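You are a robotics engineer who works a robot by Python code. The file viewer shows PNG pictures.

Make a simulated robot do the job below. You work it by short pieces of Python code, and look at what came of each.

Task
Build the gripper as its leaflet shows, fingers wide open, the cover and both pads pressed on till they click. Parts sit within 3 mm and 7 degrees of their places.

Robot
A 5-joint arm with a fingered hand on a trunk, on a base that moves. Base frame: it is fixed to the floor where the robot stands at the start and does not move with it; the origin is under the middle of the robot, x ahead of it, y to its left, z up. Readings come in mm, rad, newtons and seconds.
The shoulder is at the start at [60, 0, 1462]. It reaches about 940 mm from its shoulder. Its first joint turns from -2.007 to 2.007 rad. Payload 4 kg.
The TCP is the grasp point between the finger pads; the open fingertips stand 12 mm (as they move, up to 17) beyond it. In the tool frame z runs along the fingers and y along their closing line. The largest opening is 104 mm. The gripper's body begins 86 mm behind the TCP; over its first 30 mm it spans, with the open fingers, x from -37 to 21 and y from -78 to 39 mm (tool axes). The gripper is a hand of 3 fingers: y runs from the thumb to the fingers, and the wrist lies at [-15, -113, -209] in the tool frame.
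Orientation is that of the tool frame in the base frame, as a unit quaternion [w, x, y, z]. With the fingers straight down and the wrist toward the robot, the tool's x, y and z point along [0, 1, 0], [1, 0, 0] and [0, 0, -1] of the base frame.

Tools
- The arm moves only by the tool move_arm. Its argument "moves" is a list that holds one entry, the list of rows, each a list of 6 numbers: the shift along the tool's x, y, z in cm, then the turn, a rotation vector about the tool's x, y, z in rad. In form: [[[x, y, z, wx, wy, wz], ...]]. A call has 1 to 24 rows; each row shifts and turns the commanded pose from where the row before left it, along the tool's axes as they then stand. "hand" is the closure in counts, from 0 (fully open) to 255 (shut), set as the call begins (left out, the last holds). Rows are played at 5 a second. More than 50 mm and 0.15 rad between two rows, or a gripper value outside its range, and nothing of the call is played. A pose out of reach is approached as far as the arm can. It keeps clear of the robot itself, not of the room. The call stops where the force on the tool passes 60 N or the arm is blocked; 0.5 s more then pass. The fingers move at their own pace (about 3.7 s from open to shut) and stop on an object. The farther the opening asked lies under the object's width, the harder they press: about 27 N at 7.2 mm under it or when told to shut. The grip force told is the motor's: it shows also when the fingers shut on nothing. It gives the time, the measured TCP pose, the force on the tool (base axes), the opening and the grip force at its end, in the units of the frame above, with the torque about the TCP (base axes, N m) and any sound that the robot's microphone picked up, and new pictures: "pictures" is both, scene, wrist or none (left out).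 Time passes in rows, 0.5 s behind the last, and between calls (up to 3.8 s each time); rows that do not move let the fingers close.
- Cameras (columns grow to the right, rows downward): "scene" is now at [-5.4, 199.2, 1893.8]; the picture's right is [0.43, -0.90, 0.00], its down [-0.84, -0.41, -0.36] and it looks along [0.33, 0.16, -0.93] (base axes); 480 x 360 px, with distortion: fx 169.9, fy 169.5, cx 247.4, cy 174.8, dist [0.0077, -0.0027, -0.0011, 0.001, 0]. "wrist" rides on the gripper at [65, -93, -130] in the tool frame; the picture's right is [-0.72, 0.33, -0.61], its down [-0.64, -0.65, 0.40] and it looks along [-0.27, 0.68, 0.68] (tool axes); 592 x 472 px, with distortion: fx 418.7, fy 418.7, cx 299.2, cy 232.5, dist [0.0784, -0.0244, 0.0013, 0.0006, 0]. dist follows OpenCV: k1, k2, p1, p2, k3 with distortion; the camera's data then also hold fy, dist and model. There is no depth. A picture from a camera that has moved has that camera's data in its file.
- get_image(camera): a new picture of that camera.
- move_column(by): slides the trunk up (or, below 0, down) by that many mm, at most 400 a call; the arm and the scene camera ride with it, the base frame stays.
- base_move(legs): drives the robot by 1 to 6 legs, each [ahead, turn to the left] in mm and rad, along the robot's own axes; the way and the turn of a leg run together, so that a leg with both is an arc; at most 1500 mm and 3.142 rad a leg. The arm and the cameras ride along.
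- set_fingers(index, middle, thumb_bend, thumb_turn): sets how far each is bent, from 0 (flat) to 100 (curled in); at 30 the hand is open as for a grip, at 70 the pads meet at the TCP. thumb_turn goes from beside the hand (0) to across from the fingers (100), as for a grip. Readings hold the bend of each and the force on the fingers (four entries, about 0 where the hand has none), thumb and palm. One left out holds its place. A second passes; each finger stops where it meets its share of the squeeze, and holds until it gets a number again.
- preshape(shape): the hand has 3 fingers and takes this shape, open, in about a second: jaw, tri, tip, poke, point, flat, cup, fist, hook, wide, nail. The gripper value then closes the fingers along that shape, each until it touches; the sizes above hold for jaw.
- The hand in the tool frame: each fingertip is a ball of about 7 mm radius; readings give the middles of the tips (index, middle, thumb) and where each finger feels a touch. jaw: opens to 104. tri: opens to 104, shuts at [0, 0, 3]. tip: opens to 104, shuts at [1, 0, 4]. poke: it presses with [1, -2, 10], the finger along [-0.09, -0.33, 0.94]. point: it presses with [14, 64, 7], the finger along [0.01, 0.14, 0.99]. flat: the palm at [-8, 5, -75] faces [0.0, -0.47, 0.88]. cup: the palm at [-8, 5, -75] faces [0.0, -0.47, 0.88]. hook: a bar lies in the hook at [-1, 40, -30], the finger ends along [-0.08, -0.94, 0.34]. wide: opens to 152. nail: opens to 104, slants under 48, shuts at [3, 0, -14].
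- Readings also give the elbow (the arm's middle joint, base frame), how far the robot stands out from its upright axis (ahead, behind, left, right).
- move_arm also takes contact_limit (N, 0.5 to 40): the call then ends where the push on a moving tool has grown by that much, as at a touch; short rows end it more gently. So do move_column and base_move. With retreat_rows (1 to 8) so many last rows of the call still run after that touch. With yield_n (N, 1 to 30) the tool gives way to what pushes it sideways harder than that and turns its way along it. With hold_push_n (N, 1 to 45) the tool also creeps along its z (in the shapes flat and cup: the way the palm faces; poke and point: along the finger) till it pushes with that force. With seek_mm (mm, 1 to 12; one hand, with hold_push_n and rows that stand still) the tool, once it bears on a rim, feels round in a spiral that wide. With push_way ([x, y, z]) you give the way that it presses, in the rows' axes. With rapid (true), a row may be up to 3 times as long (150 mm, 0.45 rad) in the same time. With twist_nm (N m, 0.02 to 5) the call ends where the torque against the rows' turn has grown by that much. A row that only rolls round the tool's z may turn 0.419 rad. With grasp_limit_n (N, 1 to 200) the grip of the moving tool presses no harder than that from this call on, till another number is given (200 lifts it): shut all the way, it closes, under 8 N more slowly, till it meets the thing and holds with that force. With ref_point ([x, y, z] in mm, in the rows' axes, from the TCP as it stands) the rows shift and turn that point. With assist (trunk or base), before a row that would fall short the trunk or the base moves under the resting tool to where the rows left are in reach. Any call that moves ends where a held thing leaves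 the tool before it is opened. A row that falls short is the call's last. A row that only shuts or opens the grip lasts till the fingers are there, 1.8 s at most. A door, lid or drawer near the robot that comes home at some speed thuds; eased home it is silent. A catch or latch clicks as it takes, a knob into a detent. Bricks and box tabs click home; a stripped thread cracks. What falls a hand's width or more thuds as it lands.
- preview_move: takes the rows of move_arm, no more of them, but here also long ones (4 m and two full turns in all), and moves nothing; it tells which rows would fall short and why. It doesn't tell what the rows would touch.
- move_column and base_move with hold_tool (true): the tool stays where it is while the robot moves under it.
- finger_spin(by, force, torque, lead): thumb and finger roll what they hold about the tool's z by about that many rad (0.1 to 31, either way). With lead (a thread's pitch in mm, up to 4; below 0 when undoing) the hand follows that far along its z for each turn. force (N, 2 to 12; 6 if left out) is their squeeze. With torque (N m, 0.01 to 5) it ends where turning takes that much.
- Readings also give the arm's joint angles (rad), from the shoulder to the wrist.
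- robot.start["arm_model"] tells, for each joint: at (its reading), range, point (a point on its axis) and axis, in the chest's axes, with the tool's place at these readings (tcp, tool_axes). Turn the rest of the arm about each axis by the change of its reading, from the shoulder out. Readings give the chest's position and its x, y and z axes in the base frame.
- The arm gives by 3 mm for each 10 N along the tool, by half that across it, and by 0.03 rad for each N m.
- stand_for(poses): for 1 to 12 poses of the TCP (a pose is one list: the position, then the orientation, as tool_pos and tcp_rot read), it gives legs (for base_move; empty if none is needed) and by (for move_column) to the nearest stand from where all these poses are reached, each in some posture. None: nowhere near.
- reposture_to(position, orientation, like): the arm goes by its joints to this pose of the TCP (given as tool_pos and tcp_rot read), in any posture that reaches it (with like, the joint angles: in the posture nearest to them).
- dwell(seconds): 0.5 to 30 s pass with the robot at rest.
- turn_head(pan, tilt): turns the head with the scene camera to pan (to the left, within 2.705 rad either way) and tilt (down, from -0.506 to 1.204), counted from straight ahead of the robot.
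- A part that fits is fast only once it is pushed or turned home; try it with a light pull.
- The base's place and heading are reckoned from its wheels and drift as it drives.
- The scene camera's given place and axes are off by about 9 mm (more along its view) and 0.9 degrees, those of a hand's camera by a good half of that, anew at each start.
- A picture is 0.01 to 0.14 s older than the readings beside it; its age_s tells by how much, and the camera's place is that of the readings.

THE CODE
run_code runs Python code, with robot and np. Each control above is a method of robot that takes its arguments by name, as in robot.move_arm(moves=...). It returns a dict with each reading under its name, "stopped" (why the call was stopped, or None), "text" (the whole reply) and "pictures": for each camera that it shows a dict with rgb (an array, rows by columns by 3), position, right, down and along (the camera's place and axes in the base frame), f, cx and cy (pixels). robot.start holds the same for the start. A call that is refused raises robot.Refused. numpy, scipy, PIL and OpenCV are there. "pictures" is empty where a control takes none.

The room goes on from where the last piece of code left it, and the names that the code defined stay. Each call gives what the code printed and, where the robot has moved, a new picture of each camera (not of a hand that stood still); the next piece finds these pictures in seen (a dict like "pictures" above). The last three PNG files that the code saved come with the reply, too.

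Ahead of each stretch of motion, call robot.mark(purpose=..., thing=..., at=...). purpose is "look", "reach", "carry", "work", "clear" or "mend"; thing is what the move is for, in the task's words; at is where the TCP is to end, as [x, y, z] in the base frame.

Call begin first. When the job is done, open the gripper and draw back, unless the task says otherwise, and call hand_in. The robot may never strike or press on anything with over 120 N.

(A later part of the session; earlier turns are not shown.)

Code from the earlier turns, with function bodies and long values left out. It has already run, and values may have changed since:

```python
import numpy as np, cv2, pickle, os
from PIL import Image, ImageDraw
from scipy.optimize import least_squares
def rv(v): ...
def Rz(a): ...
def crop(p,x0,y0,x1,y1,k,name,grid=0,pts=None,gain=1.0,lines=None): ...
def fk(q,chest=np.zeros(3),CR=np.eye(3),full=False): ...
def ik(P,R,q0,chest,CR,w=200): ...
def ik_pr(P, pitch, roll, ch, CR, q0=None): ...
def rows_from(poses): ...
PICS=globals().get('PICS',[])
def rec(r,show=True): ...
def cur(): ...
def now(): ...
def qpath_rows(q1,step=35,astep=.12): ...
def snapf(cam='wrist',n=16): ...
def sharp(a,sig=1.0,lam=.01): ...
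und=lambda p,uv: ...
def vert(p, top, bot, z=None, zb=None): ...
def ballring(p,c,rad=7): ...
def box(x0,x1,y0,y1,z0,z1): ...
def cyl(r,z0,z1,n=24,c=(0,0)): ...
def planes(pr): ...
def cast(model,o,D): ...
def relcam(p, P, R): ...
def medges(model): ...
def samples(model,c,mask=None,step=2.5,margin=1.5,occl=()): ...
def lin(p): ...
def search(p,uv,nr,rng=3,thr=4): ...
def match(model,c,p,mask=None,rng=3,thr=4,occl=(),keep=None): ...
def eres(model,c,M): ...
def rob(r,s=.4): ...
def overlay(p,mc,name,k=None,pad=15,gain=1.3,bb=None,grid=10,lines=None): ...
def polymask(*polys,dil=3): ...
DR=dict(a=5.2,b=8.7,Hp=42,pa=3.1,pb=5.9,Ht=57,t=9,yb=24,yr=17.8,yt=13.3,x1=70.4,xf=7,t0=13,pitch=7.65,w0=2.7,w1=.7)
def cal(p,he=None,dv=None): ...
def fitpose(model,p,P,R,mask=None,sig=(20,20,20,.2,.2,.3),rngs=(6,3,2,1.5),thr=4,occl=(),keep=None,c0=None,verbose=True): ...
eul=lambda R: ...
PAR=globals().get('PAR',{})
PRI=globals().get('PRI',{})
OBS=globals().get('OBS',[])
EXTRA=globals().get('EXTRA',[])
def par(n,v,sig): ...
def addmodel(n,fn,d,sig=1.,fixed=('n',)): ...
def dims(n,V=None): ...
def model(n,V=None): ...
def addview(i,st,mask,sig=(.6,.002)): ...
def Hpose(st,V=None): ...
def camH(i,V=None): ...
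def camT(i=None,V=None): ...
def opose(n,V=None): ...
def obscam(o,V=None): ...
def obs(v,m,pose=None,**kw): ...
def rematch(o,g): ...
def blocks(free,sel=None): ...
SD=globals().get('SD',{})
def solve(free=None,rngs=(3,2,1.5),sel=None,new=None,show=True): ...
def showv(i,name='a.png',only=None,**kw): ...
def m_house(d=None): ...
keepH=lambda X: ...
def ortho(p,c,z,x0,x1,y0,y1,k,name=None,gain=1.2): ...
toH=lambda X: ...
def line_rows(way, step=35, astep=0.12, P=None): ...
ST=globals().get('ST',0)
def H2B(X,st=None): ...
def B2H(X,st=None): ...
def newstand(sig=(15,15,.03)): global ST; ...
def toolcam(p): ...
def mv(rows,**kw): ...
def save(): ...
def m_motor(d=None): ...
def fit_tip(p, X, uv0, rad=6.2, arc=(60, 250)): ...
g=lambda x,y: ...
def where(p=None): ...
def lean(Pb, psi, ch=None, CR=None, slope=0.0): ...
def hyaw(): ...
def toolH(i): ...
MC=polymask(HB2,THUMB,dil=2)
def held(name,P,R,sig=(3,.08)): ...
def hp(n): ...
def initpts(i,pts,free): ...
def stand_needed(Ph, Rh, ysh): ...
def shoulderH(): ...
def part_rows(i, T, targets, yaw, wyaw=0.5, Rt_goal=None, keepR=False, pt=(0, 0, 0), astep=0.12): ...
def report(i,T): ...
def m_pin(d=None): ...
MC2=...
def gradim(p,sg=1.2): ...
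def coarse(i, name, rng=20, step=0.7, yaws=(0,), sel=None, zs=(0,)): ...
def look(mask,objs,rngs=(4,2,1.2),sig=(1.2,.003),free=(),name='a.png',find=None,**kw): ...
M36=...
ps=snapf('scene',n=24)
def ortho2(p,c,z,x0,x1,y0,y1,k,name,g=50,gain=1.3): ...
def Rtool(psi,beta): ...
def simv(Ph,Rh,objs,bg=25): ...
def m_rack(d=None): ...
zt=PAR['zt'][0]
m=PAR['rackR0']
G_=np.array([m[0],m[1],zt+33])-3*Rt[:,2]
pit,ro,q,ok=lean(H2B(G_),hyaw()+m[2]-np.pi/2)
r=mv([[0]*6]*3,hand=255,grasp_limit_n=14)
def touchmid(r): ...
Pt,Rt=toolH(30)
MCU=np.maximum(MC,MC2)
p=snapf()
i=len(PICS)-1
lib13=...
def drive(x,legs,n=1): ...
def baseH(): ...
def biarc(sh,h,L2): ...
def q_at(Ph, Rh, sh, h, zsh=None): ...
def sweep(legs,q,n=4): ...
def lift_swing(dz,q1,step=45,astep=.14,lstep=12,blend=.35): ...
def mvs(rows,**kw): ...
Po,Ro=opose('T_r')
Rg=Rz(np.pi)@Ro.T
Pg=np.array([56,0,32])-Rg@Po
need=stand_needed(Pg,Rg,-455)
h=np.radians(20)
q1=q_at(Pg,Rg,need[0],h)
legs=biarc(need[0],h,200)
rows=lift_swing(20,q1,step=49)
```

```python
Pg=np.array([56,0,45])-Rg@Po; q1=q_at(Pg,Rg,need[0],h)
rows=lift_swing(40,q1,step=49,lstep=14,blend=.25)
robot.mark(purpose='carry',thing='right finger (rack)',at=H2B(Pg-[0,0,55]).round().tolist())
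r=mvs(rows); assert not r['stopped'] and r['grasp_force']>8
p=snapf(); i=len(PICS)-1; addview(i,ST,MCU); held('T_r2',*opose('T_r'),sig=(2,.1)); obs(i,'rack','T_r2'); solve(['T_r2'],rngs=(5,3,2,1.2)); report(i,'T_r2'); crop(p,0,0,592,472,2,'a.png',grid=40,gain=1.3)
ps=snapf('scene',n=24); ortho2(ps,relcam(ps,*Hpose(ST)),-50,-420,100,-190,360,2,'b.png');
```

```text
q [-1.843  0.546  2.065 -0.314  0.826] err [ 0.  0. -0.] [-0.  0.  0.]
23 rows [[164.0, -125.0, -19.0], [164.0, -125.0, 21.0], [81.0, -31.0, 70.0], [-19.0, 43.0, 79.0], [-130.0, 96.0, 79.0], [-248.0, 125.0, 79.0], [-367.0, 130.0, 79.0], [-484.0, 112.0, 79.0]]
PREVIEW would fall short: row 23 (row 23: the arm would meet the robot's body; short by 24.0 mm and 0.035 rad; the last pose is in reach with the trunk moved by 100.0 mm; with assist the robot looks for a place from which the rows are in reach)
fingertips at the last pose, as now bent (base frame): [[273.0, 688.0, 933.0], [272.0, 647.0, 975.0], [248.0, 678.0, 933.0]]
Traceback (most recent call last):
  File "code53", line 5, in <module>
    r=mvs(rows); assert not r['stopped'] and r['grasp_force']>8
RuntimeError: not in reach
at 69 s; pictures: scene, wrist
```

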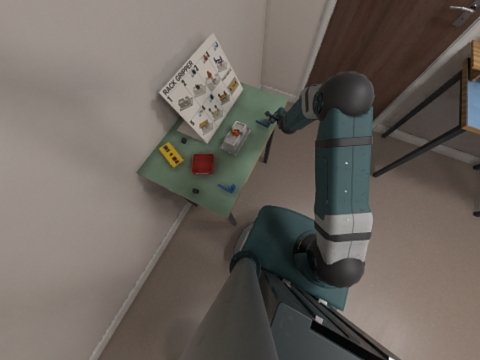

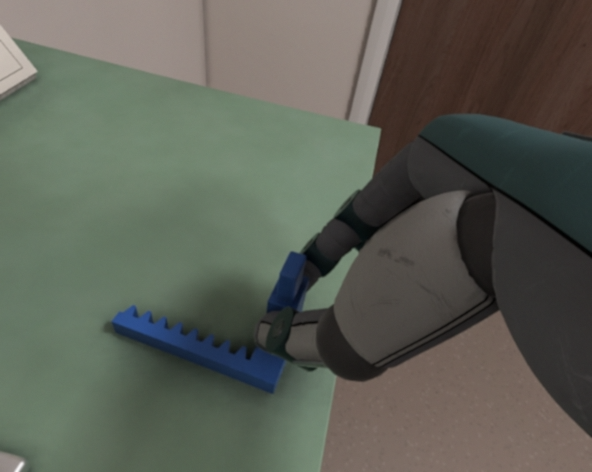

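```python
need=stand_needed(Pg,Rg,-448); h=np.radians(30)
q1=q_at(Pg,Rg,need[0],h); legs=biarc(need[0],h,260); sweep(legs,q1)
rows=lift_swing(40,q1,step=49,lstep=14,blend=.25)
r=mvs(rows); assert not r['stopped'] and r['grasp_force']>8
p=snapf(); i=len(PICS)-1; addview(i,ST,MCU); held('T_r2',*opose('T_r'),sig=(2,.1)); obs(i,'rack','T_r2'); solve(['T_r2'],rngs=(5,3,2,1.2)); report(i,'T_r2'); crop(p,0,0,592,472,2,'a.png',grid=40,gain=1.3)
ps=snapf('scene',n=24); ortho2(ps,relcam(ps,*Hpose(ST)),-50,-420,100,-190,360,2,'b.png');
```

```text
q [-1.668  0.53   2.096 -0.33   0.826] err [ 0.  0. -0.] [-0.  0.  0.]
legs [[558.2, -0.1555], [260.0, 0.6936]] miss [0. 0.]
base [-434. -471.] -1.0 tcp [-458.  102.   79.]
base [-294. -476.] -3.0 tcp [-296.   98.   79.]
base [-155. -486.] -5.0 tcp [-135.   87.   79.]
base [ -16. -502.] -8.0 tcp [26. 70. 79.]
base [ 121. -523.] -10.0 tcp [187.  47.  79.]
base [ 186. -528.] 0.0 tcp [152.  45.  79.]
base [ 251. -522.] 10.0 tcp [118.  36.  79.]
base [ 314. -505.] 20.0 tcp [87. 22. 79.]
base [ 372. -478.] 30.0 tcp [58.  2. 79.]
21 rows [[164.0, -125.0, -19.0], [164.0, -125.0, 21.0], [82.0, -36.0, 73.0], [-14.0, 35.0, 79.0], [-121.0, 85.0, 79.0], [-233.0, 113.0, 79.0], [-347.0, 118.0, 79.0], [-458.0, 102.0, 79.0]]
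{'stopped': None, 't': 74.0, 'tool_pos': [340.1, 613.6, 933.2], 'tcp_rot': [-0.218, 0.62, 0.73, 0.188], 'ft_force': [-0.3, -0.2, 0.0], 'wrist_torque': [-0.01, 0.0, 0.0], 'grip_width': 15.6, 'grasp_force': 14.2, 'bend': [67.0, 100.0, 63.0, 100.0], 'finger forces': [12.5, 0.0, 0.0, 0.1, 12.4, 0.0], 'fingertips': [[1.2, 11.3, 2.9], [-7.8, -3.0, -58.5], [-0.2, -16.3, 2.3]], 'joint angles': [-1.665, 0.534, 0.0, 2.094, 0.0, -0.33, 0.831], 'robot x, y, heading': [-79.4, 222.6, -0.88], 'chest position': [-80.4, 223.6, 1116.0]}
extra {'touch': [[0.6, 6.1, 3.6], None, [-0.1, -11.1, 2.0]], "joints allow a turn about the tool's z of": [0.0, 0.0]}
snap 32 wrist
T_r2 [-17.491  -1.8    29.656] [-0.79 -0.51 -0.42] +- [0.18 0.2  0.48] [0.25 0.16 0.2 ]
[(32, 'rack', 309, 0.15)]
he [-0.583  6.497 -8.79 ] [ 0.376  0.116 -0.343] dv [0. 0. 0.] tool [-459.038  101.142   79.199] 
part in H [-461.466  100.599   44.812] [149.036   0.376  -0.702] [('rack', 309, 0.15)]
snap 33 scene
at 74 s; pictures: scene, wrist, a.png, b.png
```

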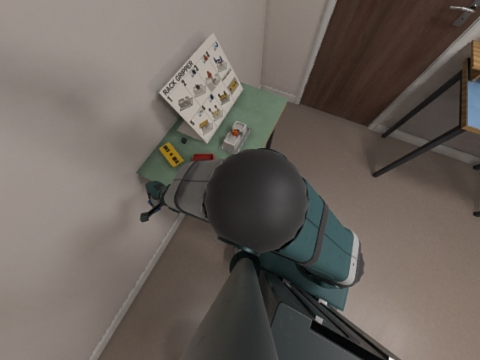

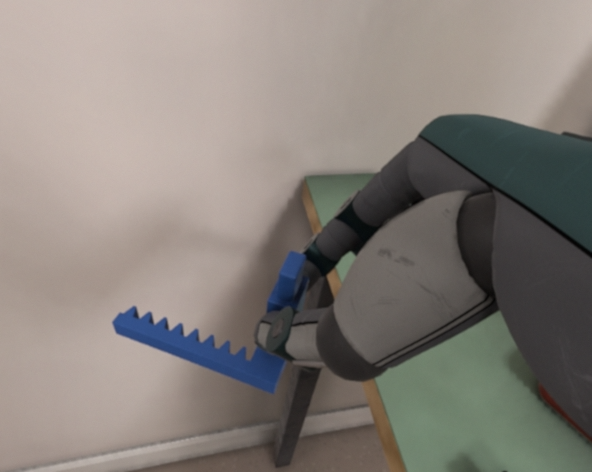

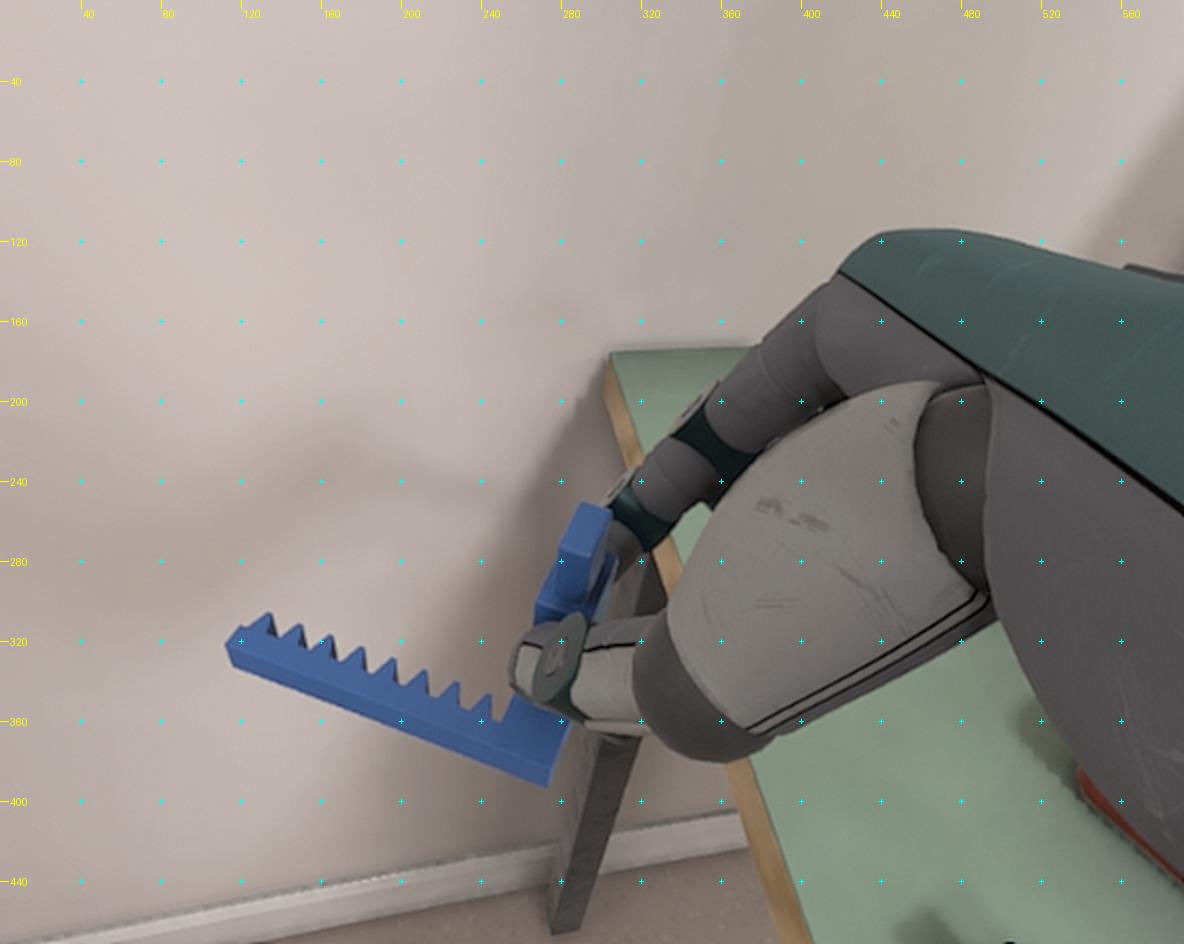

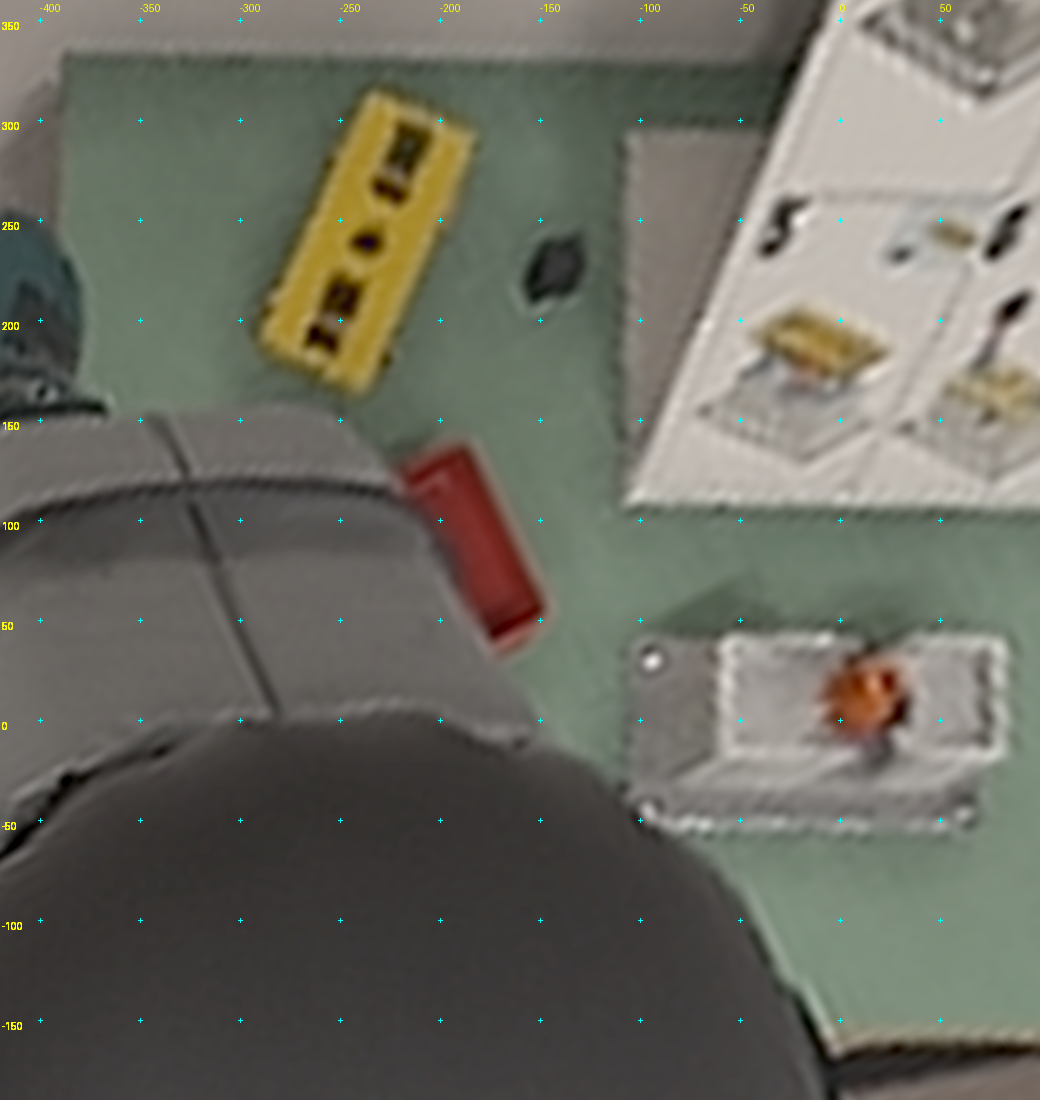

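```python
Po,Ro=opose('T_r2'); Rg=Rz(np.pi)@Ro.T; Pg=np.array([56,0,45])-Rg@Po
need=stand_needed(Pg,Rg,-448); print(need); legs=biarc(need[0],h,260)
r=rec(robot.base_move(legs=legs)); newstand((25,25,.03))
i=look(MCU,[('rack','T_r2'),('house',None),('pin','pinH')],rngs=(6,4,2,1.2),free=['st%d'%ST],find=30,k=3); report(i,'T_r2'); print(shoulderH())
```

```text
(array([ 436.477, -448.   ]), np.float64(126.51038651399287), np.float64(419.96899077241983), np.float64(245.71481803710626))
legs [[570.5, -0.153], [260.0, 0.691]] miss [ 0. -0.]
pic 34 scene
{'stopped': None, 't': 79.2, 'tool_pos': [601.5, 161.2, 932.9], 'tcp_rot': [-0.257, 0.408, 0.867, 0.126], 'ft_force': [-0.2, 0.4, -0.2], 'wrist_torque': [-0.03, 0.0, 0.02], 'grip_width': 14.1, 'grasp_force': 13.6, 'bend': [67.0, 100.0, 63.0, 100.0], 'finger forces': [12.3, 0.0, 0.0, 0.0, 12.1, 0.0], 'fingertips': [[0.7, 10.7, 4.7], [-7.5, -2.6, -59.6], [-0.2, -16.3, 2.3]], 'joint angles': [-1.667, 0.534, 0.0, 2.094, 0.0, -0.333, 0.824], 'robot x, y, heading': [433.8, -386.7, -0.351], 'chest position': [433.7, -388.3, 1117.5]}
extra {'touch': [[0.9, 7.0, 3.6], None, [0.9, -10.7, 2.3]]}
snap 35 wrist
tool H [55.68   7.388 78.07 ] [89.039 -0.503 33.26 ] | by cam [54.504  6.969 78.797] [89.281 -0.464 33.336]
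coarse st5 [7486.56   -4.8    14.4     0.      0.  ]
he [-0.583  6.497 -8.79 ] [ 0.376  0.116 -0.343] dv [ 0.014 -0.028 -0.356] tool [67.377  1.825 78.141] 
part in H [65.766  0.229 43.738] [179.97    0.697  -0.899] [('rack', 303, 0.5), ('house', 595, 0.16), ('pin', 87, 0.33)]
(array([ 433.025, -449.465,  262.67 ]), np.float64(29.852906808384862))
at 79 s; pictures: scene, wrist, a.png
```

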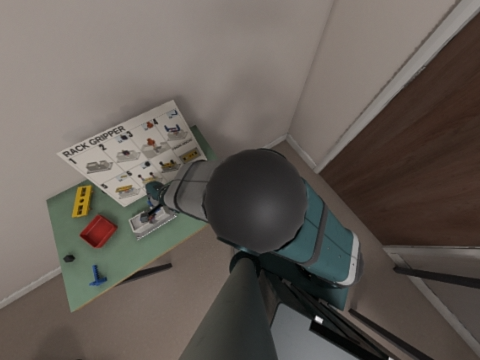

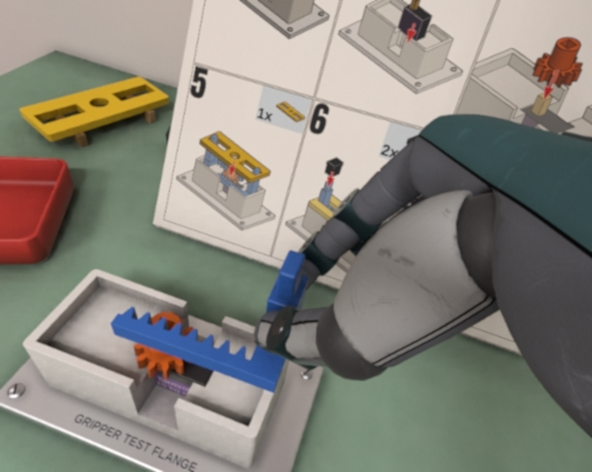

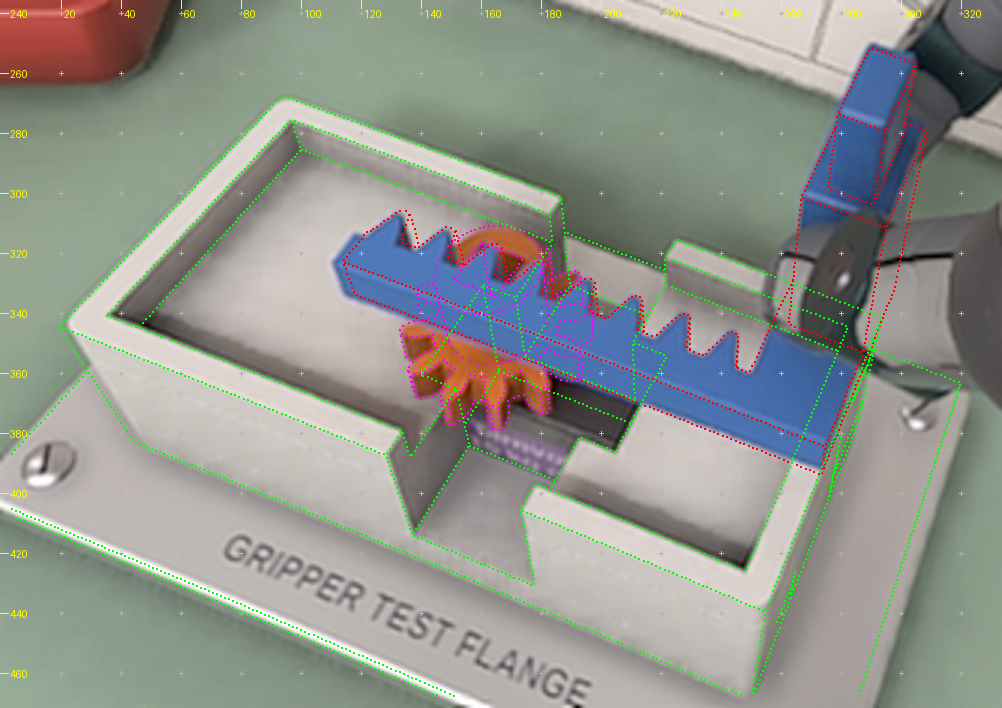

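```python
held('T_r3',*opose('T_r2'),sig=(.7,.02)); OBS[-3]['pose']='T_r3'
for o in OBS[-2:]: o['occl']=[(m,'T_r3' if n=='T_r2' else n) for m,n in o['occl']]
solve(['T_r3','dv35','st5'],rngs=(2,1.2),show=False); solve(rngs=(1.2,),new=OBS[-6:],show=False); report(35,'T_r3')
d=dims('rack'); print({k:round(v,2) for k,v in d.items()},{k:round(v,2) for k,v in dims('house').items()},PAR['pinH'],d['t0']+5.5*d['pitch'],dims('house')['Li']-d['a'])
rows=part_rows(35,'T_r3',[((57,-.5,22),12),((55.9,0,3),7)],np.pi,wyaw=2)
r=mv(rows)
held('T_r4',*opose('T_r3'),sig=(.3,.01))
i=look(MCU,[('rack','T_r4'),('house',None),('pin','pinH')],free=['T_r4'],bb=(95,240,320,420),k=5); report(i,'T_r4')
```

```text
he [-0.569  6.681 -8.703] [ 0.361  0.143 -0.336] dv [ 0.014 -0.027 -0.348] tool [67.299  1.889 78.302] 
part in H [65.281  0.604 44.269] [-178.918    0.395   -1.647] [('rack', 311, 0.17), ('house', 598, 0.15), ('pin', 86, 0.2)]
{'a': 5.87, 'b': 8.77, 'Hp': 42.44, 'pa': 3.33, 'pb': 5.86, 'Ht': 58.33, 't': 9.12, 'yb': 23.96, 'yr': 18.03, 'yt': 13.07, 'x1': 70.93, 'xf': 8.17, 't0': 12.88, 'pitch': 7.85, 'w0': 2.54, 'w1': 0.64} {'Li': 62.47, 'Wi': 24.49, 'Lo': 67.96, 'Wo': 29.1, 'fl': 10.26, 'p0': -10.34, 'p1': 30.26, 'pw': 10.41, 'n0': -3.0, 'n1': 22.89, 'nd': 34.2, 'H': 45.68, 'FL': 86.84, 'FW': 47.34, 'FT': 4.88} [  0.358   0.326 -10.163  -0.013] 56.033869423627614 56.602186776010775
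part will stand at [-179.881   -0.391    0.288] tool [58.403  2.4   36.94 ]
{'stopped': None, 't': 80.7, 'tool_pos': [595.8, 167.7, 891.5], 'tcp_rot': [-0.268, 0.417, 0.861, 0.116], 'ft_force': [-0.5, 0.6, -0.4], 'wrist_torque': [0.0, -0.01, 0.0], 'grip_width': 14.5, 'grasp_force': 14.2, 'bend': [66.0, 100.0, 63.0, 100.0], 'finger forces': [12.8, 0.0, 0.1, 0.1, 12.8, 0.0], 'fingertips': [[0.7, 10.7, 4.7], [-7.5, -2.6, -59.6], [0.9, -16.6, 2.4]], 'joint angles': [-1.676, 0.648, 0.0, 2.054, 0.0, -0.387, 0.859], 'robot x, y, heading': [433.6, -386.6, -0.349], 'chest position': [433.7, -388.2, 1117.6]}
extra {'touch': [[0.8, 7.1, 4.5], None, [0.4, -10.8, 2.2]], "joints allow a turn about the tool's z of": [0.0, 0.0]}
snap 36 wrist
tool H [59.615  2.441 36.768] [88.737  1.361 33.926] | by cam [58.466  1.16  36.2  ] [88.919  1.327 33.907]
he [-0.569  6.681 -8.703] [ 0.361  0.143 -0.336] dv [0.148 0.843 1.508] tool [58.474  1.596 37.487] 
part in H [56.012 -1.174  3.66 ] [179.76   -0.191   1.413] [('rack', 322, 0.26), ('house', 654, 0.2), ('pin', 136, 0.28)]
at 81 s; pictures: scene, wrist, a.png
```

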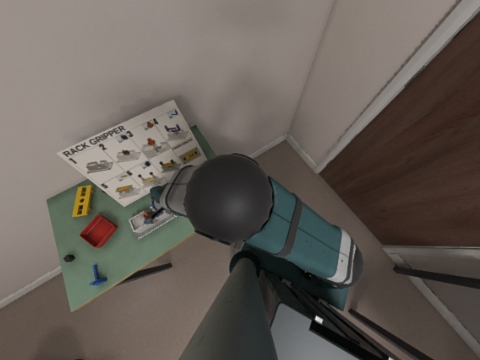

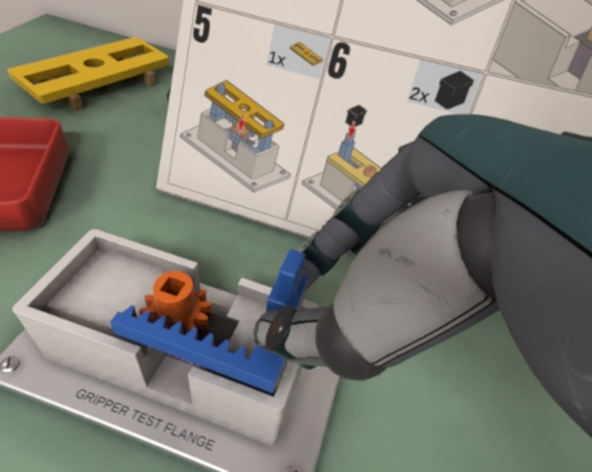

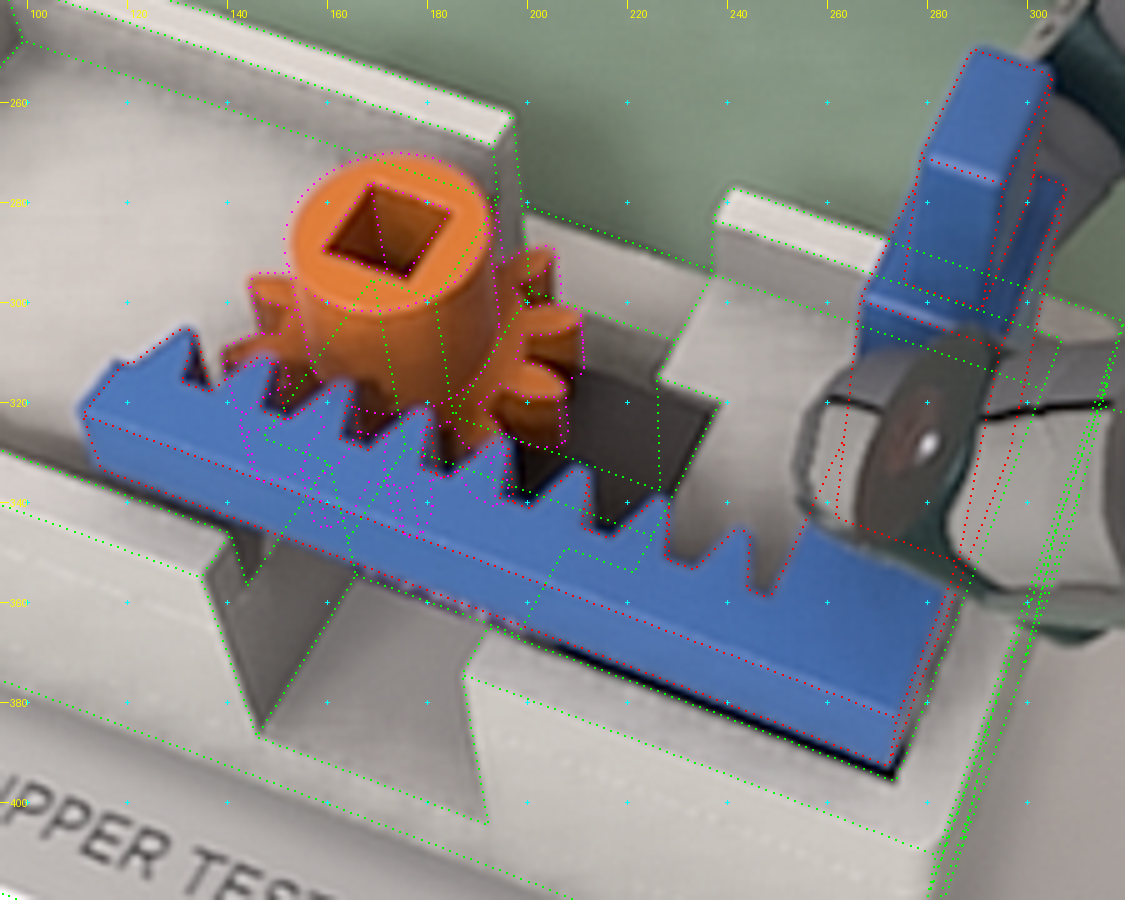

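```python
PRI['T_r4']=(PRI['T_r4'][0],np.repeat((1,.04),3))
solve(['T_r4','dv36'],rngs=(2,1.2)); report(36,'T_r4')
for n in ('T_r','T_r2','T_r3','T_r4'):
    Po,Ro=opose(n); print(n,Po+Ro@[0,0,33])
for n,y in (('T_r',-1.9),('T_r2',-2.2),('T_r3',-1.9),('T_r4',-1.9)):
    EXTRA.append(([n],lambda V,n=n,y=y:np.array([((opose(n,V)[0]+opose(n,V)[1]@[0,0,33])[1]-y)/.7])))
def tie(a,b,pt,s=.5): EXTRA.append(([a,b],lambda V:((opose(a,V)[0]+opose(a,V)[1]@np.array(pt,float))-(opose(b,V)[0]+opose(b,V)[1]@np.array(pt,float)))/s))
tie('T_r','T_r2',(0,0,33),.3);tie('T_r2','T_r3',(0,0,33));tie('T_r3','T_r4',(0,0,33))
solve(rngs=(1.2,),new=OBS[-8:],show=False); report(36,'T_r4'); print(PAR['pinH'])
for n in ('T_r','T_r2','T_r3','T_r4'):
    Po,Ro=opose(n); print(n,Po+Ro@[0,0,33])
```

```text
T_r4 [-16.848  -2.538  29.186] [ 1.57 -0.18  1.91] +- [0.15 0.16 0.38] [0.24 0.12 0.19]
dv36 [0.12  0.839 1.455] [-0.19 -0.05 -0.06] +- [0.33 0.27 0.3 ] [0.09 0.08 0.05]
[(36, 'rack', 325, 0.16), (36, 'house', 646, 0.18), (36, 'pin', 134, 0.26)]
he [-0.569  6.681 -8.703] [ 0.361  0.143 -0.336] dv [0.12  0.839 1.455] tool [58.461  1.593 37.449] 
part in H [56.198 -1.726  3.893] [179.502   0.031   2.465] [('rack', 325, 0.16), ('house', 646, 0.18), ('pin', 134, 0.26)]
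T_r [ 0.807 -1.988  2.119]
T_r2 [ 0.817 -2.42   1.99 ]
T_r3 [ 1.287 -2.255  2.08 ]
T_r4 [ 1.502 -1.93   1.766]
he [-0.716  6.514 -8.6  ] [ 0.331  0.17  -0.339] dv [0.06  0.358 1.263] tool [58.561  1.504 37.446] 
part in H [56.189 -1.627  3.744] [179.498   0.007   2.478] [('rack', 322, 0.15), ('house', 643, 0.17), ('pin', 133, 0.22)]
[  0.386   0.333 -10.257  -0.014]
T_r [ 0.887 -1.954  2.135]
T_r2 [ 0.83  -2.158  2.181]
T_r3 [ 1.302 -2.058  2.162]
T_r4 [ 1.505 -1.733  1.939]
at 81 s; pictures: none, as the robot has not moved
```

```python
rows=part_rows(36,'T_r4',[((56.05,-0.15,1.6),1.5)],np.pi,wyaw=2,Rt_goal=Rz(np.pi)@rv([np.radians(.8),0,0]))
r=mv(rows)
held('T_r5',*opose('T_r4'),sig=(1,.03)); tie('T_r4','T_r5',(0,0,33),.3)
i=look(MCU,[('rack','T_r5'),('house',None),('pin','pinH')],free=['T_r5'],bb=(95,240,320,420),k=5); report(i,'T_r5')
```

```text
part will stand at [-179.917   -0.262    0.991] tool [58.549  2.13  35.361]
{'stopped': None, 't': 81.6, 'tool_pos': [596.2, 168.6, 888.0], 'tcp_rot': [-0.267, 0.411, 0.862, 0.128], 'ft_force': [-0.5, 1.1, -0.9], 'wrist_torque': [0.06, 0.0, 0.01], 'grip_width': 14.7, 'grasp_force': 13.9, 'bend': [66.0, 100.0, 63.0, 100.0], 'finger forces': [13.0, 0.1, 0.0, 0.0, 13.0, 0.0], 'fingertips': [[0.6, 12.2, 4.1], [-7.5, -2.6, -59.6], [0.9, -16.6, 2.4]], 'joint angles': [-1.676, 0.66, 0.0, 2.061, 0.0, -0.431, 0.85], 'robot x, y, heading': [433.6, -386.6, -0.349], 'chest position': [433.8, -388.2, 1117.6]}
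extra {'touch': [[1.3, 7.9, 4.0], None, [0.5, -9.6, 2.6]], "joints allow a turn about the tool's z of": [0.0, 0.0]}
snap 37 wrist
tool H [59.132  3.585 33.43 ] [88.967 -0.069 34.453] | by cam [59.948  4.012 33.15 ] [89.157  0.046 34.352]
he [-0.716  6.514 -8.6  ] [ 0.331  0.17  -0.339] dv [-2.04   0.119  1.373] tool [58.767  2.325 34.349] 
part in H [55.993 -0.339  0.795] [179.368  -0.542   1.899] [('rack', 318, 0.16), ('house', 654, 0.18), ('pin', 143, 0.25)]
at 82 s; pictures: scene, wrist, a.png
```

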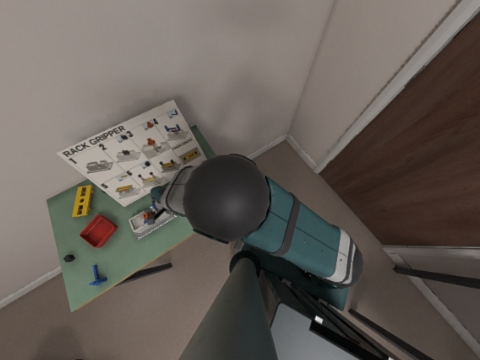

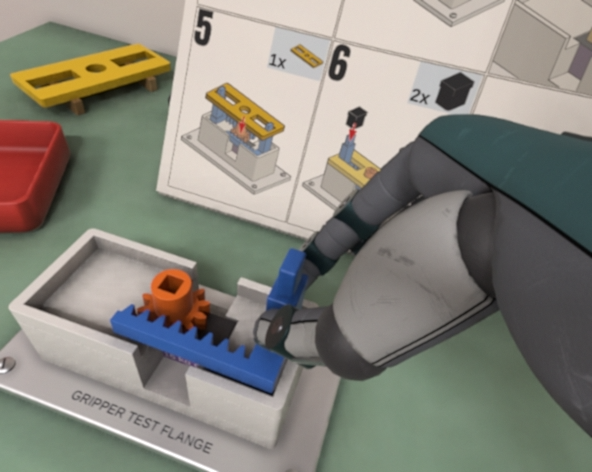

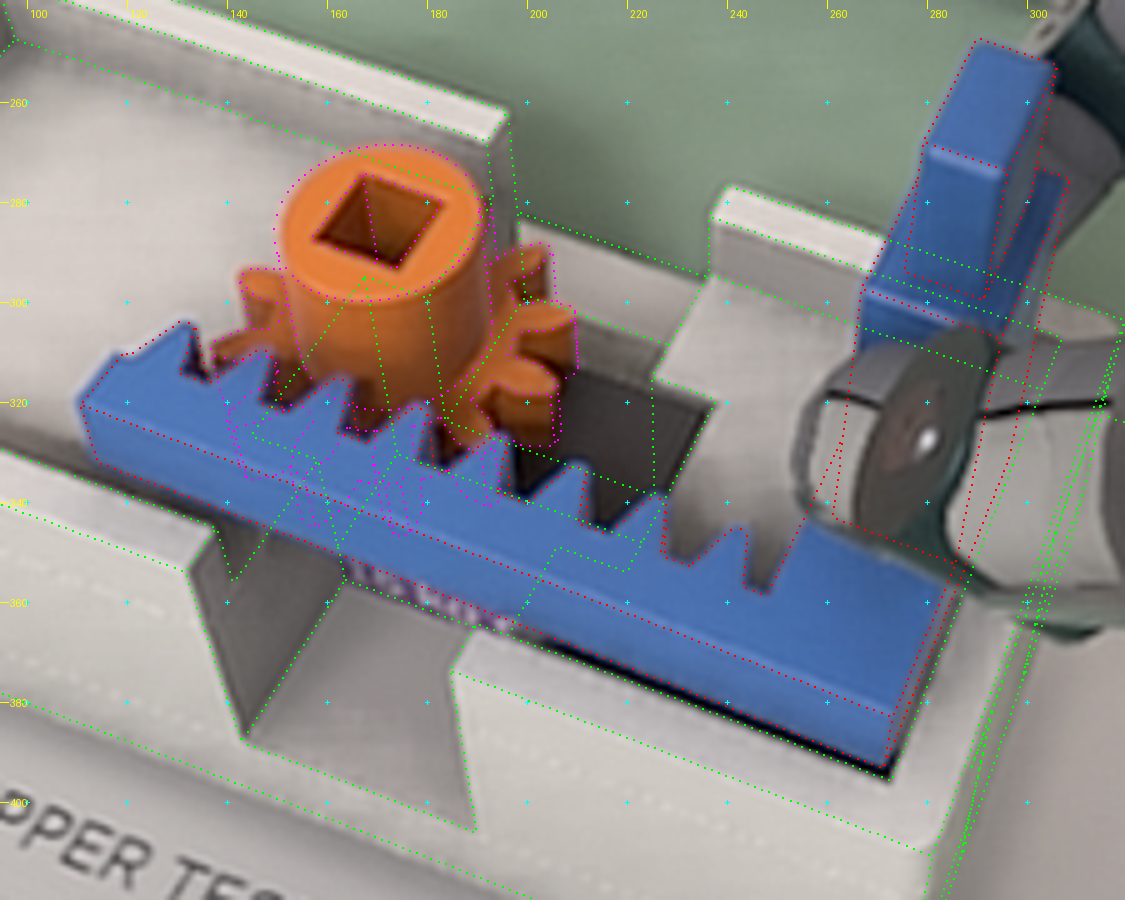

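```python
rows=part_rows(37,'T_r5',[((56.05,-0.25,-3),1.3),((56.05,-0.25,-8),2.5),((56.05,-0.25,-11),1.5)],np.pi,keepR=True)
r=mv(rows,contact_limit=2.5)
held('T_r6',*opose('T_r5'),sig=(1.5,.08))
i=look(MCU,[('rack','T_r6'),('house',None),('pin','pinH')],free=['T_r6'],rngs=(5,3,2,1.2),bb=(95,230,320,410),k=5); report(i,'T_r6')
```

```text
part will stand at [179.358  -0.542   1.899] tool [58.824  2.413 22.554]
{'stopped': "stopped in row 7: the force on the tool changed by as much as was asked; the commanded pose now lies on the row's line, as far along as the tool got", 't': 83.8, 'tool_pos': [594.9, 169.1, 879.0], 'tcp_rot': [-0.266, 0.41, 0.863, 0.127], 'ft_force': [-0.8, 0.0, 1.2], 'wrist_torque': [0.02, -0.03, 0.03], 'grip_width': 14.8, 'grasp_force': 13.5, 'bend': [66.0, 100.0, 63.0, 100.0], 'finger forces': [13.1, 0.1, 0.0, 0.1, 12.8, 0.0], 'fingertips': [[0.6, 12.2, 4.1], [-7.5, -2.6, -59.6], [0.9, -16.6, 2.4]], 'joint angles': [-1.676, 0.686, 0.0, 2.056, 0.0, -0.45, 0.85], 'robot x, y, heading': [433.4, -386.5, -0.349], 'chest position': [433.5, -388.2, 1117.5]}
extra {'touch': [[0.8, 7.5, 4.0], None, [1.1, -10.0, 2.3]], "joints allow a turn about the tool's z of": [0.0, 0.0], 'stopped in row 7': "the force on the tool changed by as much as was asked; the commanded pose now lies on the row's line, as far along as the tool got"}
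snap 38 wrist
tool H [57.913  2.911 24.43 ] [89.129 -0.062 34.291] | by cam [57.975  2.501 23.659] [89.156  0.045 34.371]
he [-0.716  6.514 -8.6  ] [ 0.331  0.17  -0.339] dv [ 0.336 -0.313  1.025] tool [58.217  2.117 24.403] 
part in H [55.455 -0.198 -8.622] [179.585  -0.451   1.029] [('rack', 265, 0.18), ('house', 616, 0.17), ('pin', 162, 0.28)]
at 84 s; pictures: scene, wrist, a.png
```

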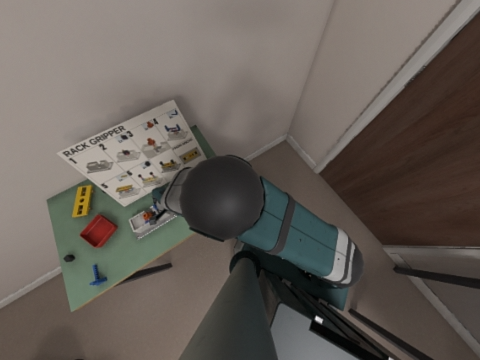

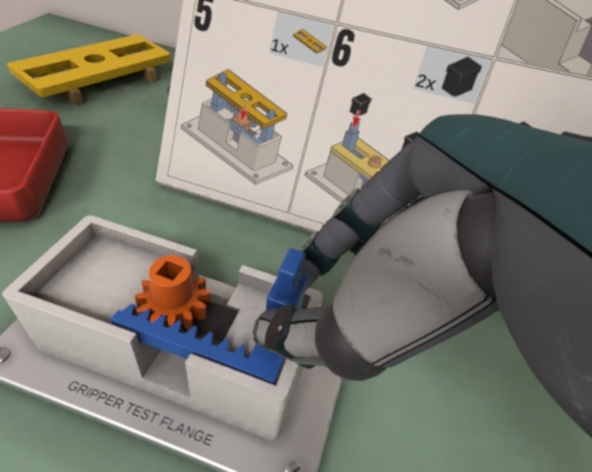

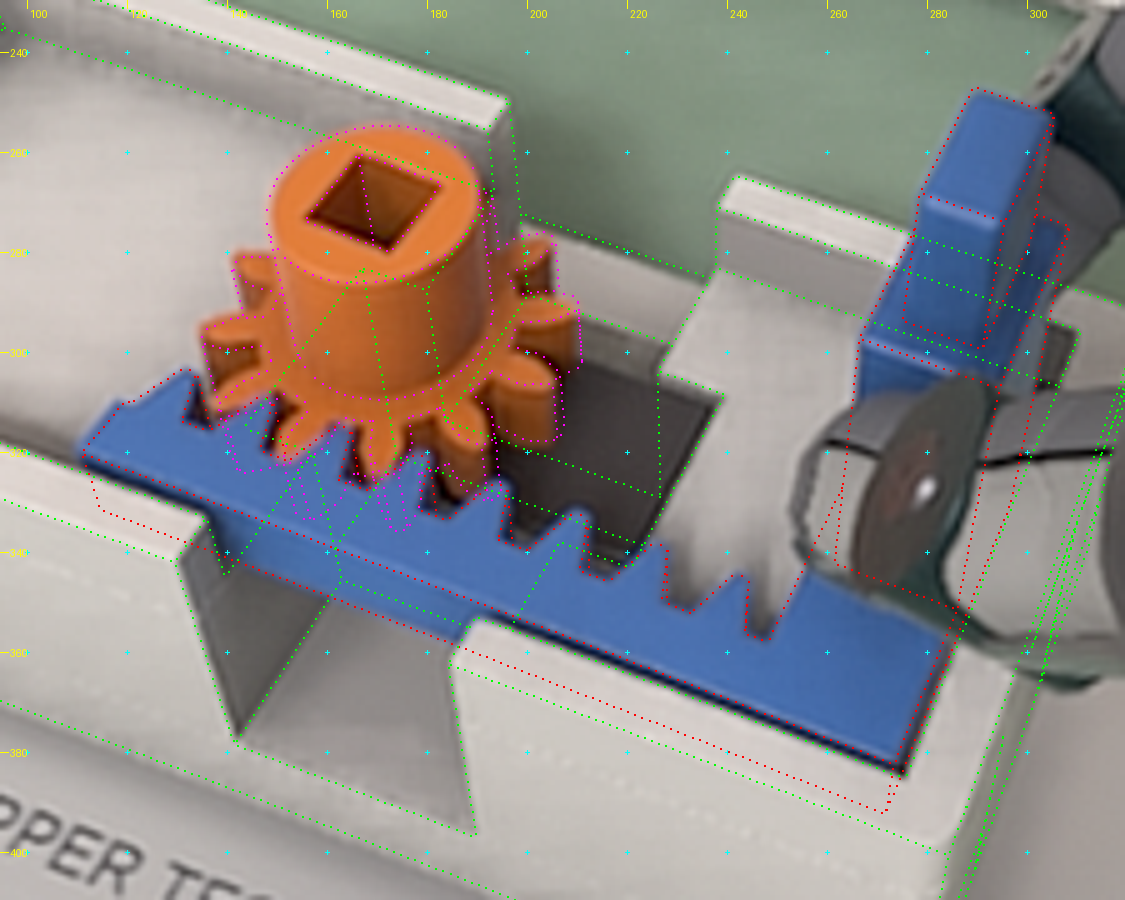

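```python
Pc,Rc=toolH(38)
robot.mark(purpose='clear',thing='right finger (rack)',at=H2B(Pc+[10,-12,62]).round().tolist())
rows=[[0]*6]*3+line_rows([(H2B(Pc+[8,0,34]),None,None,12),(H2B(Pc+[10,-12,62]),None,None,16)],P=H2B(Pc))
r=mv(rows,hand=160)
par('rackRH',[55.8,0,-10,np.pi],np.array([1,1,1.5,.02])); par('pinH2',PAR['pinH'],np.array([.5,.5,.3,.05]))
i=look(M36,[('rack','rackRH'),('house',None),('pin','pinH2')],free=['rackRH','pinH2'],k=4); print(PAR['rackRH'],SD['rackRH'],PAR['pinH2'])
ps=snapf('scene',n=24); ortho2(ps,relcam(ps,*Hpose(ST)),-50,-420,100,-190,360,2,'b.png')
V=[ortho2(p_,relcam(p_,*Hpose(s_)),-855,-1500,1300,-1700,400,.28,None,g=500) for p_,s_ in ((PICS[2],0),(PICS[4],1),(PICS[33],4),(ps,5))]
Image.fromarray(np.vstack([np.hstack(V[:2]),np.hstack(V[2:])])).save('c.png'); save()
```

```text
{'stopped': None, 't': 86.6, 'tool_pos': [595.0, 153.8, 941.6], 'tcp_rot': [-0.266, 0.41, 0.863, 0.128], 'ft_force': [0.1, -0.4, 0.0], 'wrist_torque': [0.01, 0.01, 0.0], 'grip_width': 39.8, 'grasp_force': 0.1, 'bend': [54.0, 93.0, 53.0, 100.0], 'finger forces': [0.0, 0.0, 0.0, 0.0, 0.0, 0.0], 'fingertips': [[0.4, 27.0, 4.0], [-9.3, -3.2, -47.3], [-0.2, -28.7, 2.6]], 'joint angles': [-1.672, 0.497, 0.0, 2.135, 0.0, -0.344, 0.848], 'robot x, y, heading': [433.5, -386.5, -0.349], 'chest position': [433.5, -388.6, 1117.5]}
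extra {"joints allow a turn about the tool's z of": [0.0, 0.0]}
snap 39 wrist
tool H [69.693 -6.853 87.03 ] [89.099 -0.161 34.338] | by cam [68.945 -8.758 87.105] [89.054 -0.177 34.327]
[55.372  0.472 -9.242  3.136] [0.216 0.327 0.708 0.004] [  0.236   0.2   -10.277  -0.055]
snap 40 scene
at 87 s; pictures: scene, wrist, a.png, b.png, c.png
```

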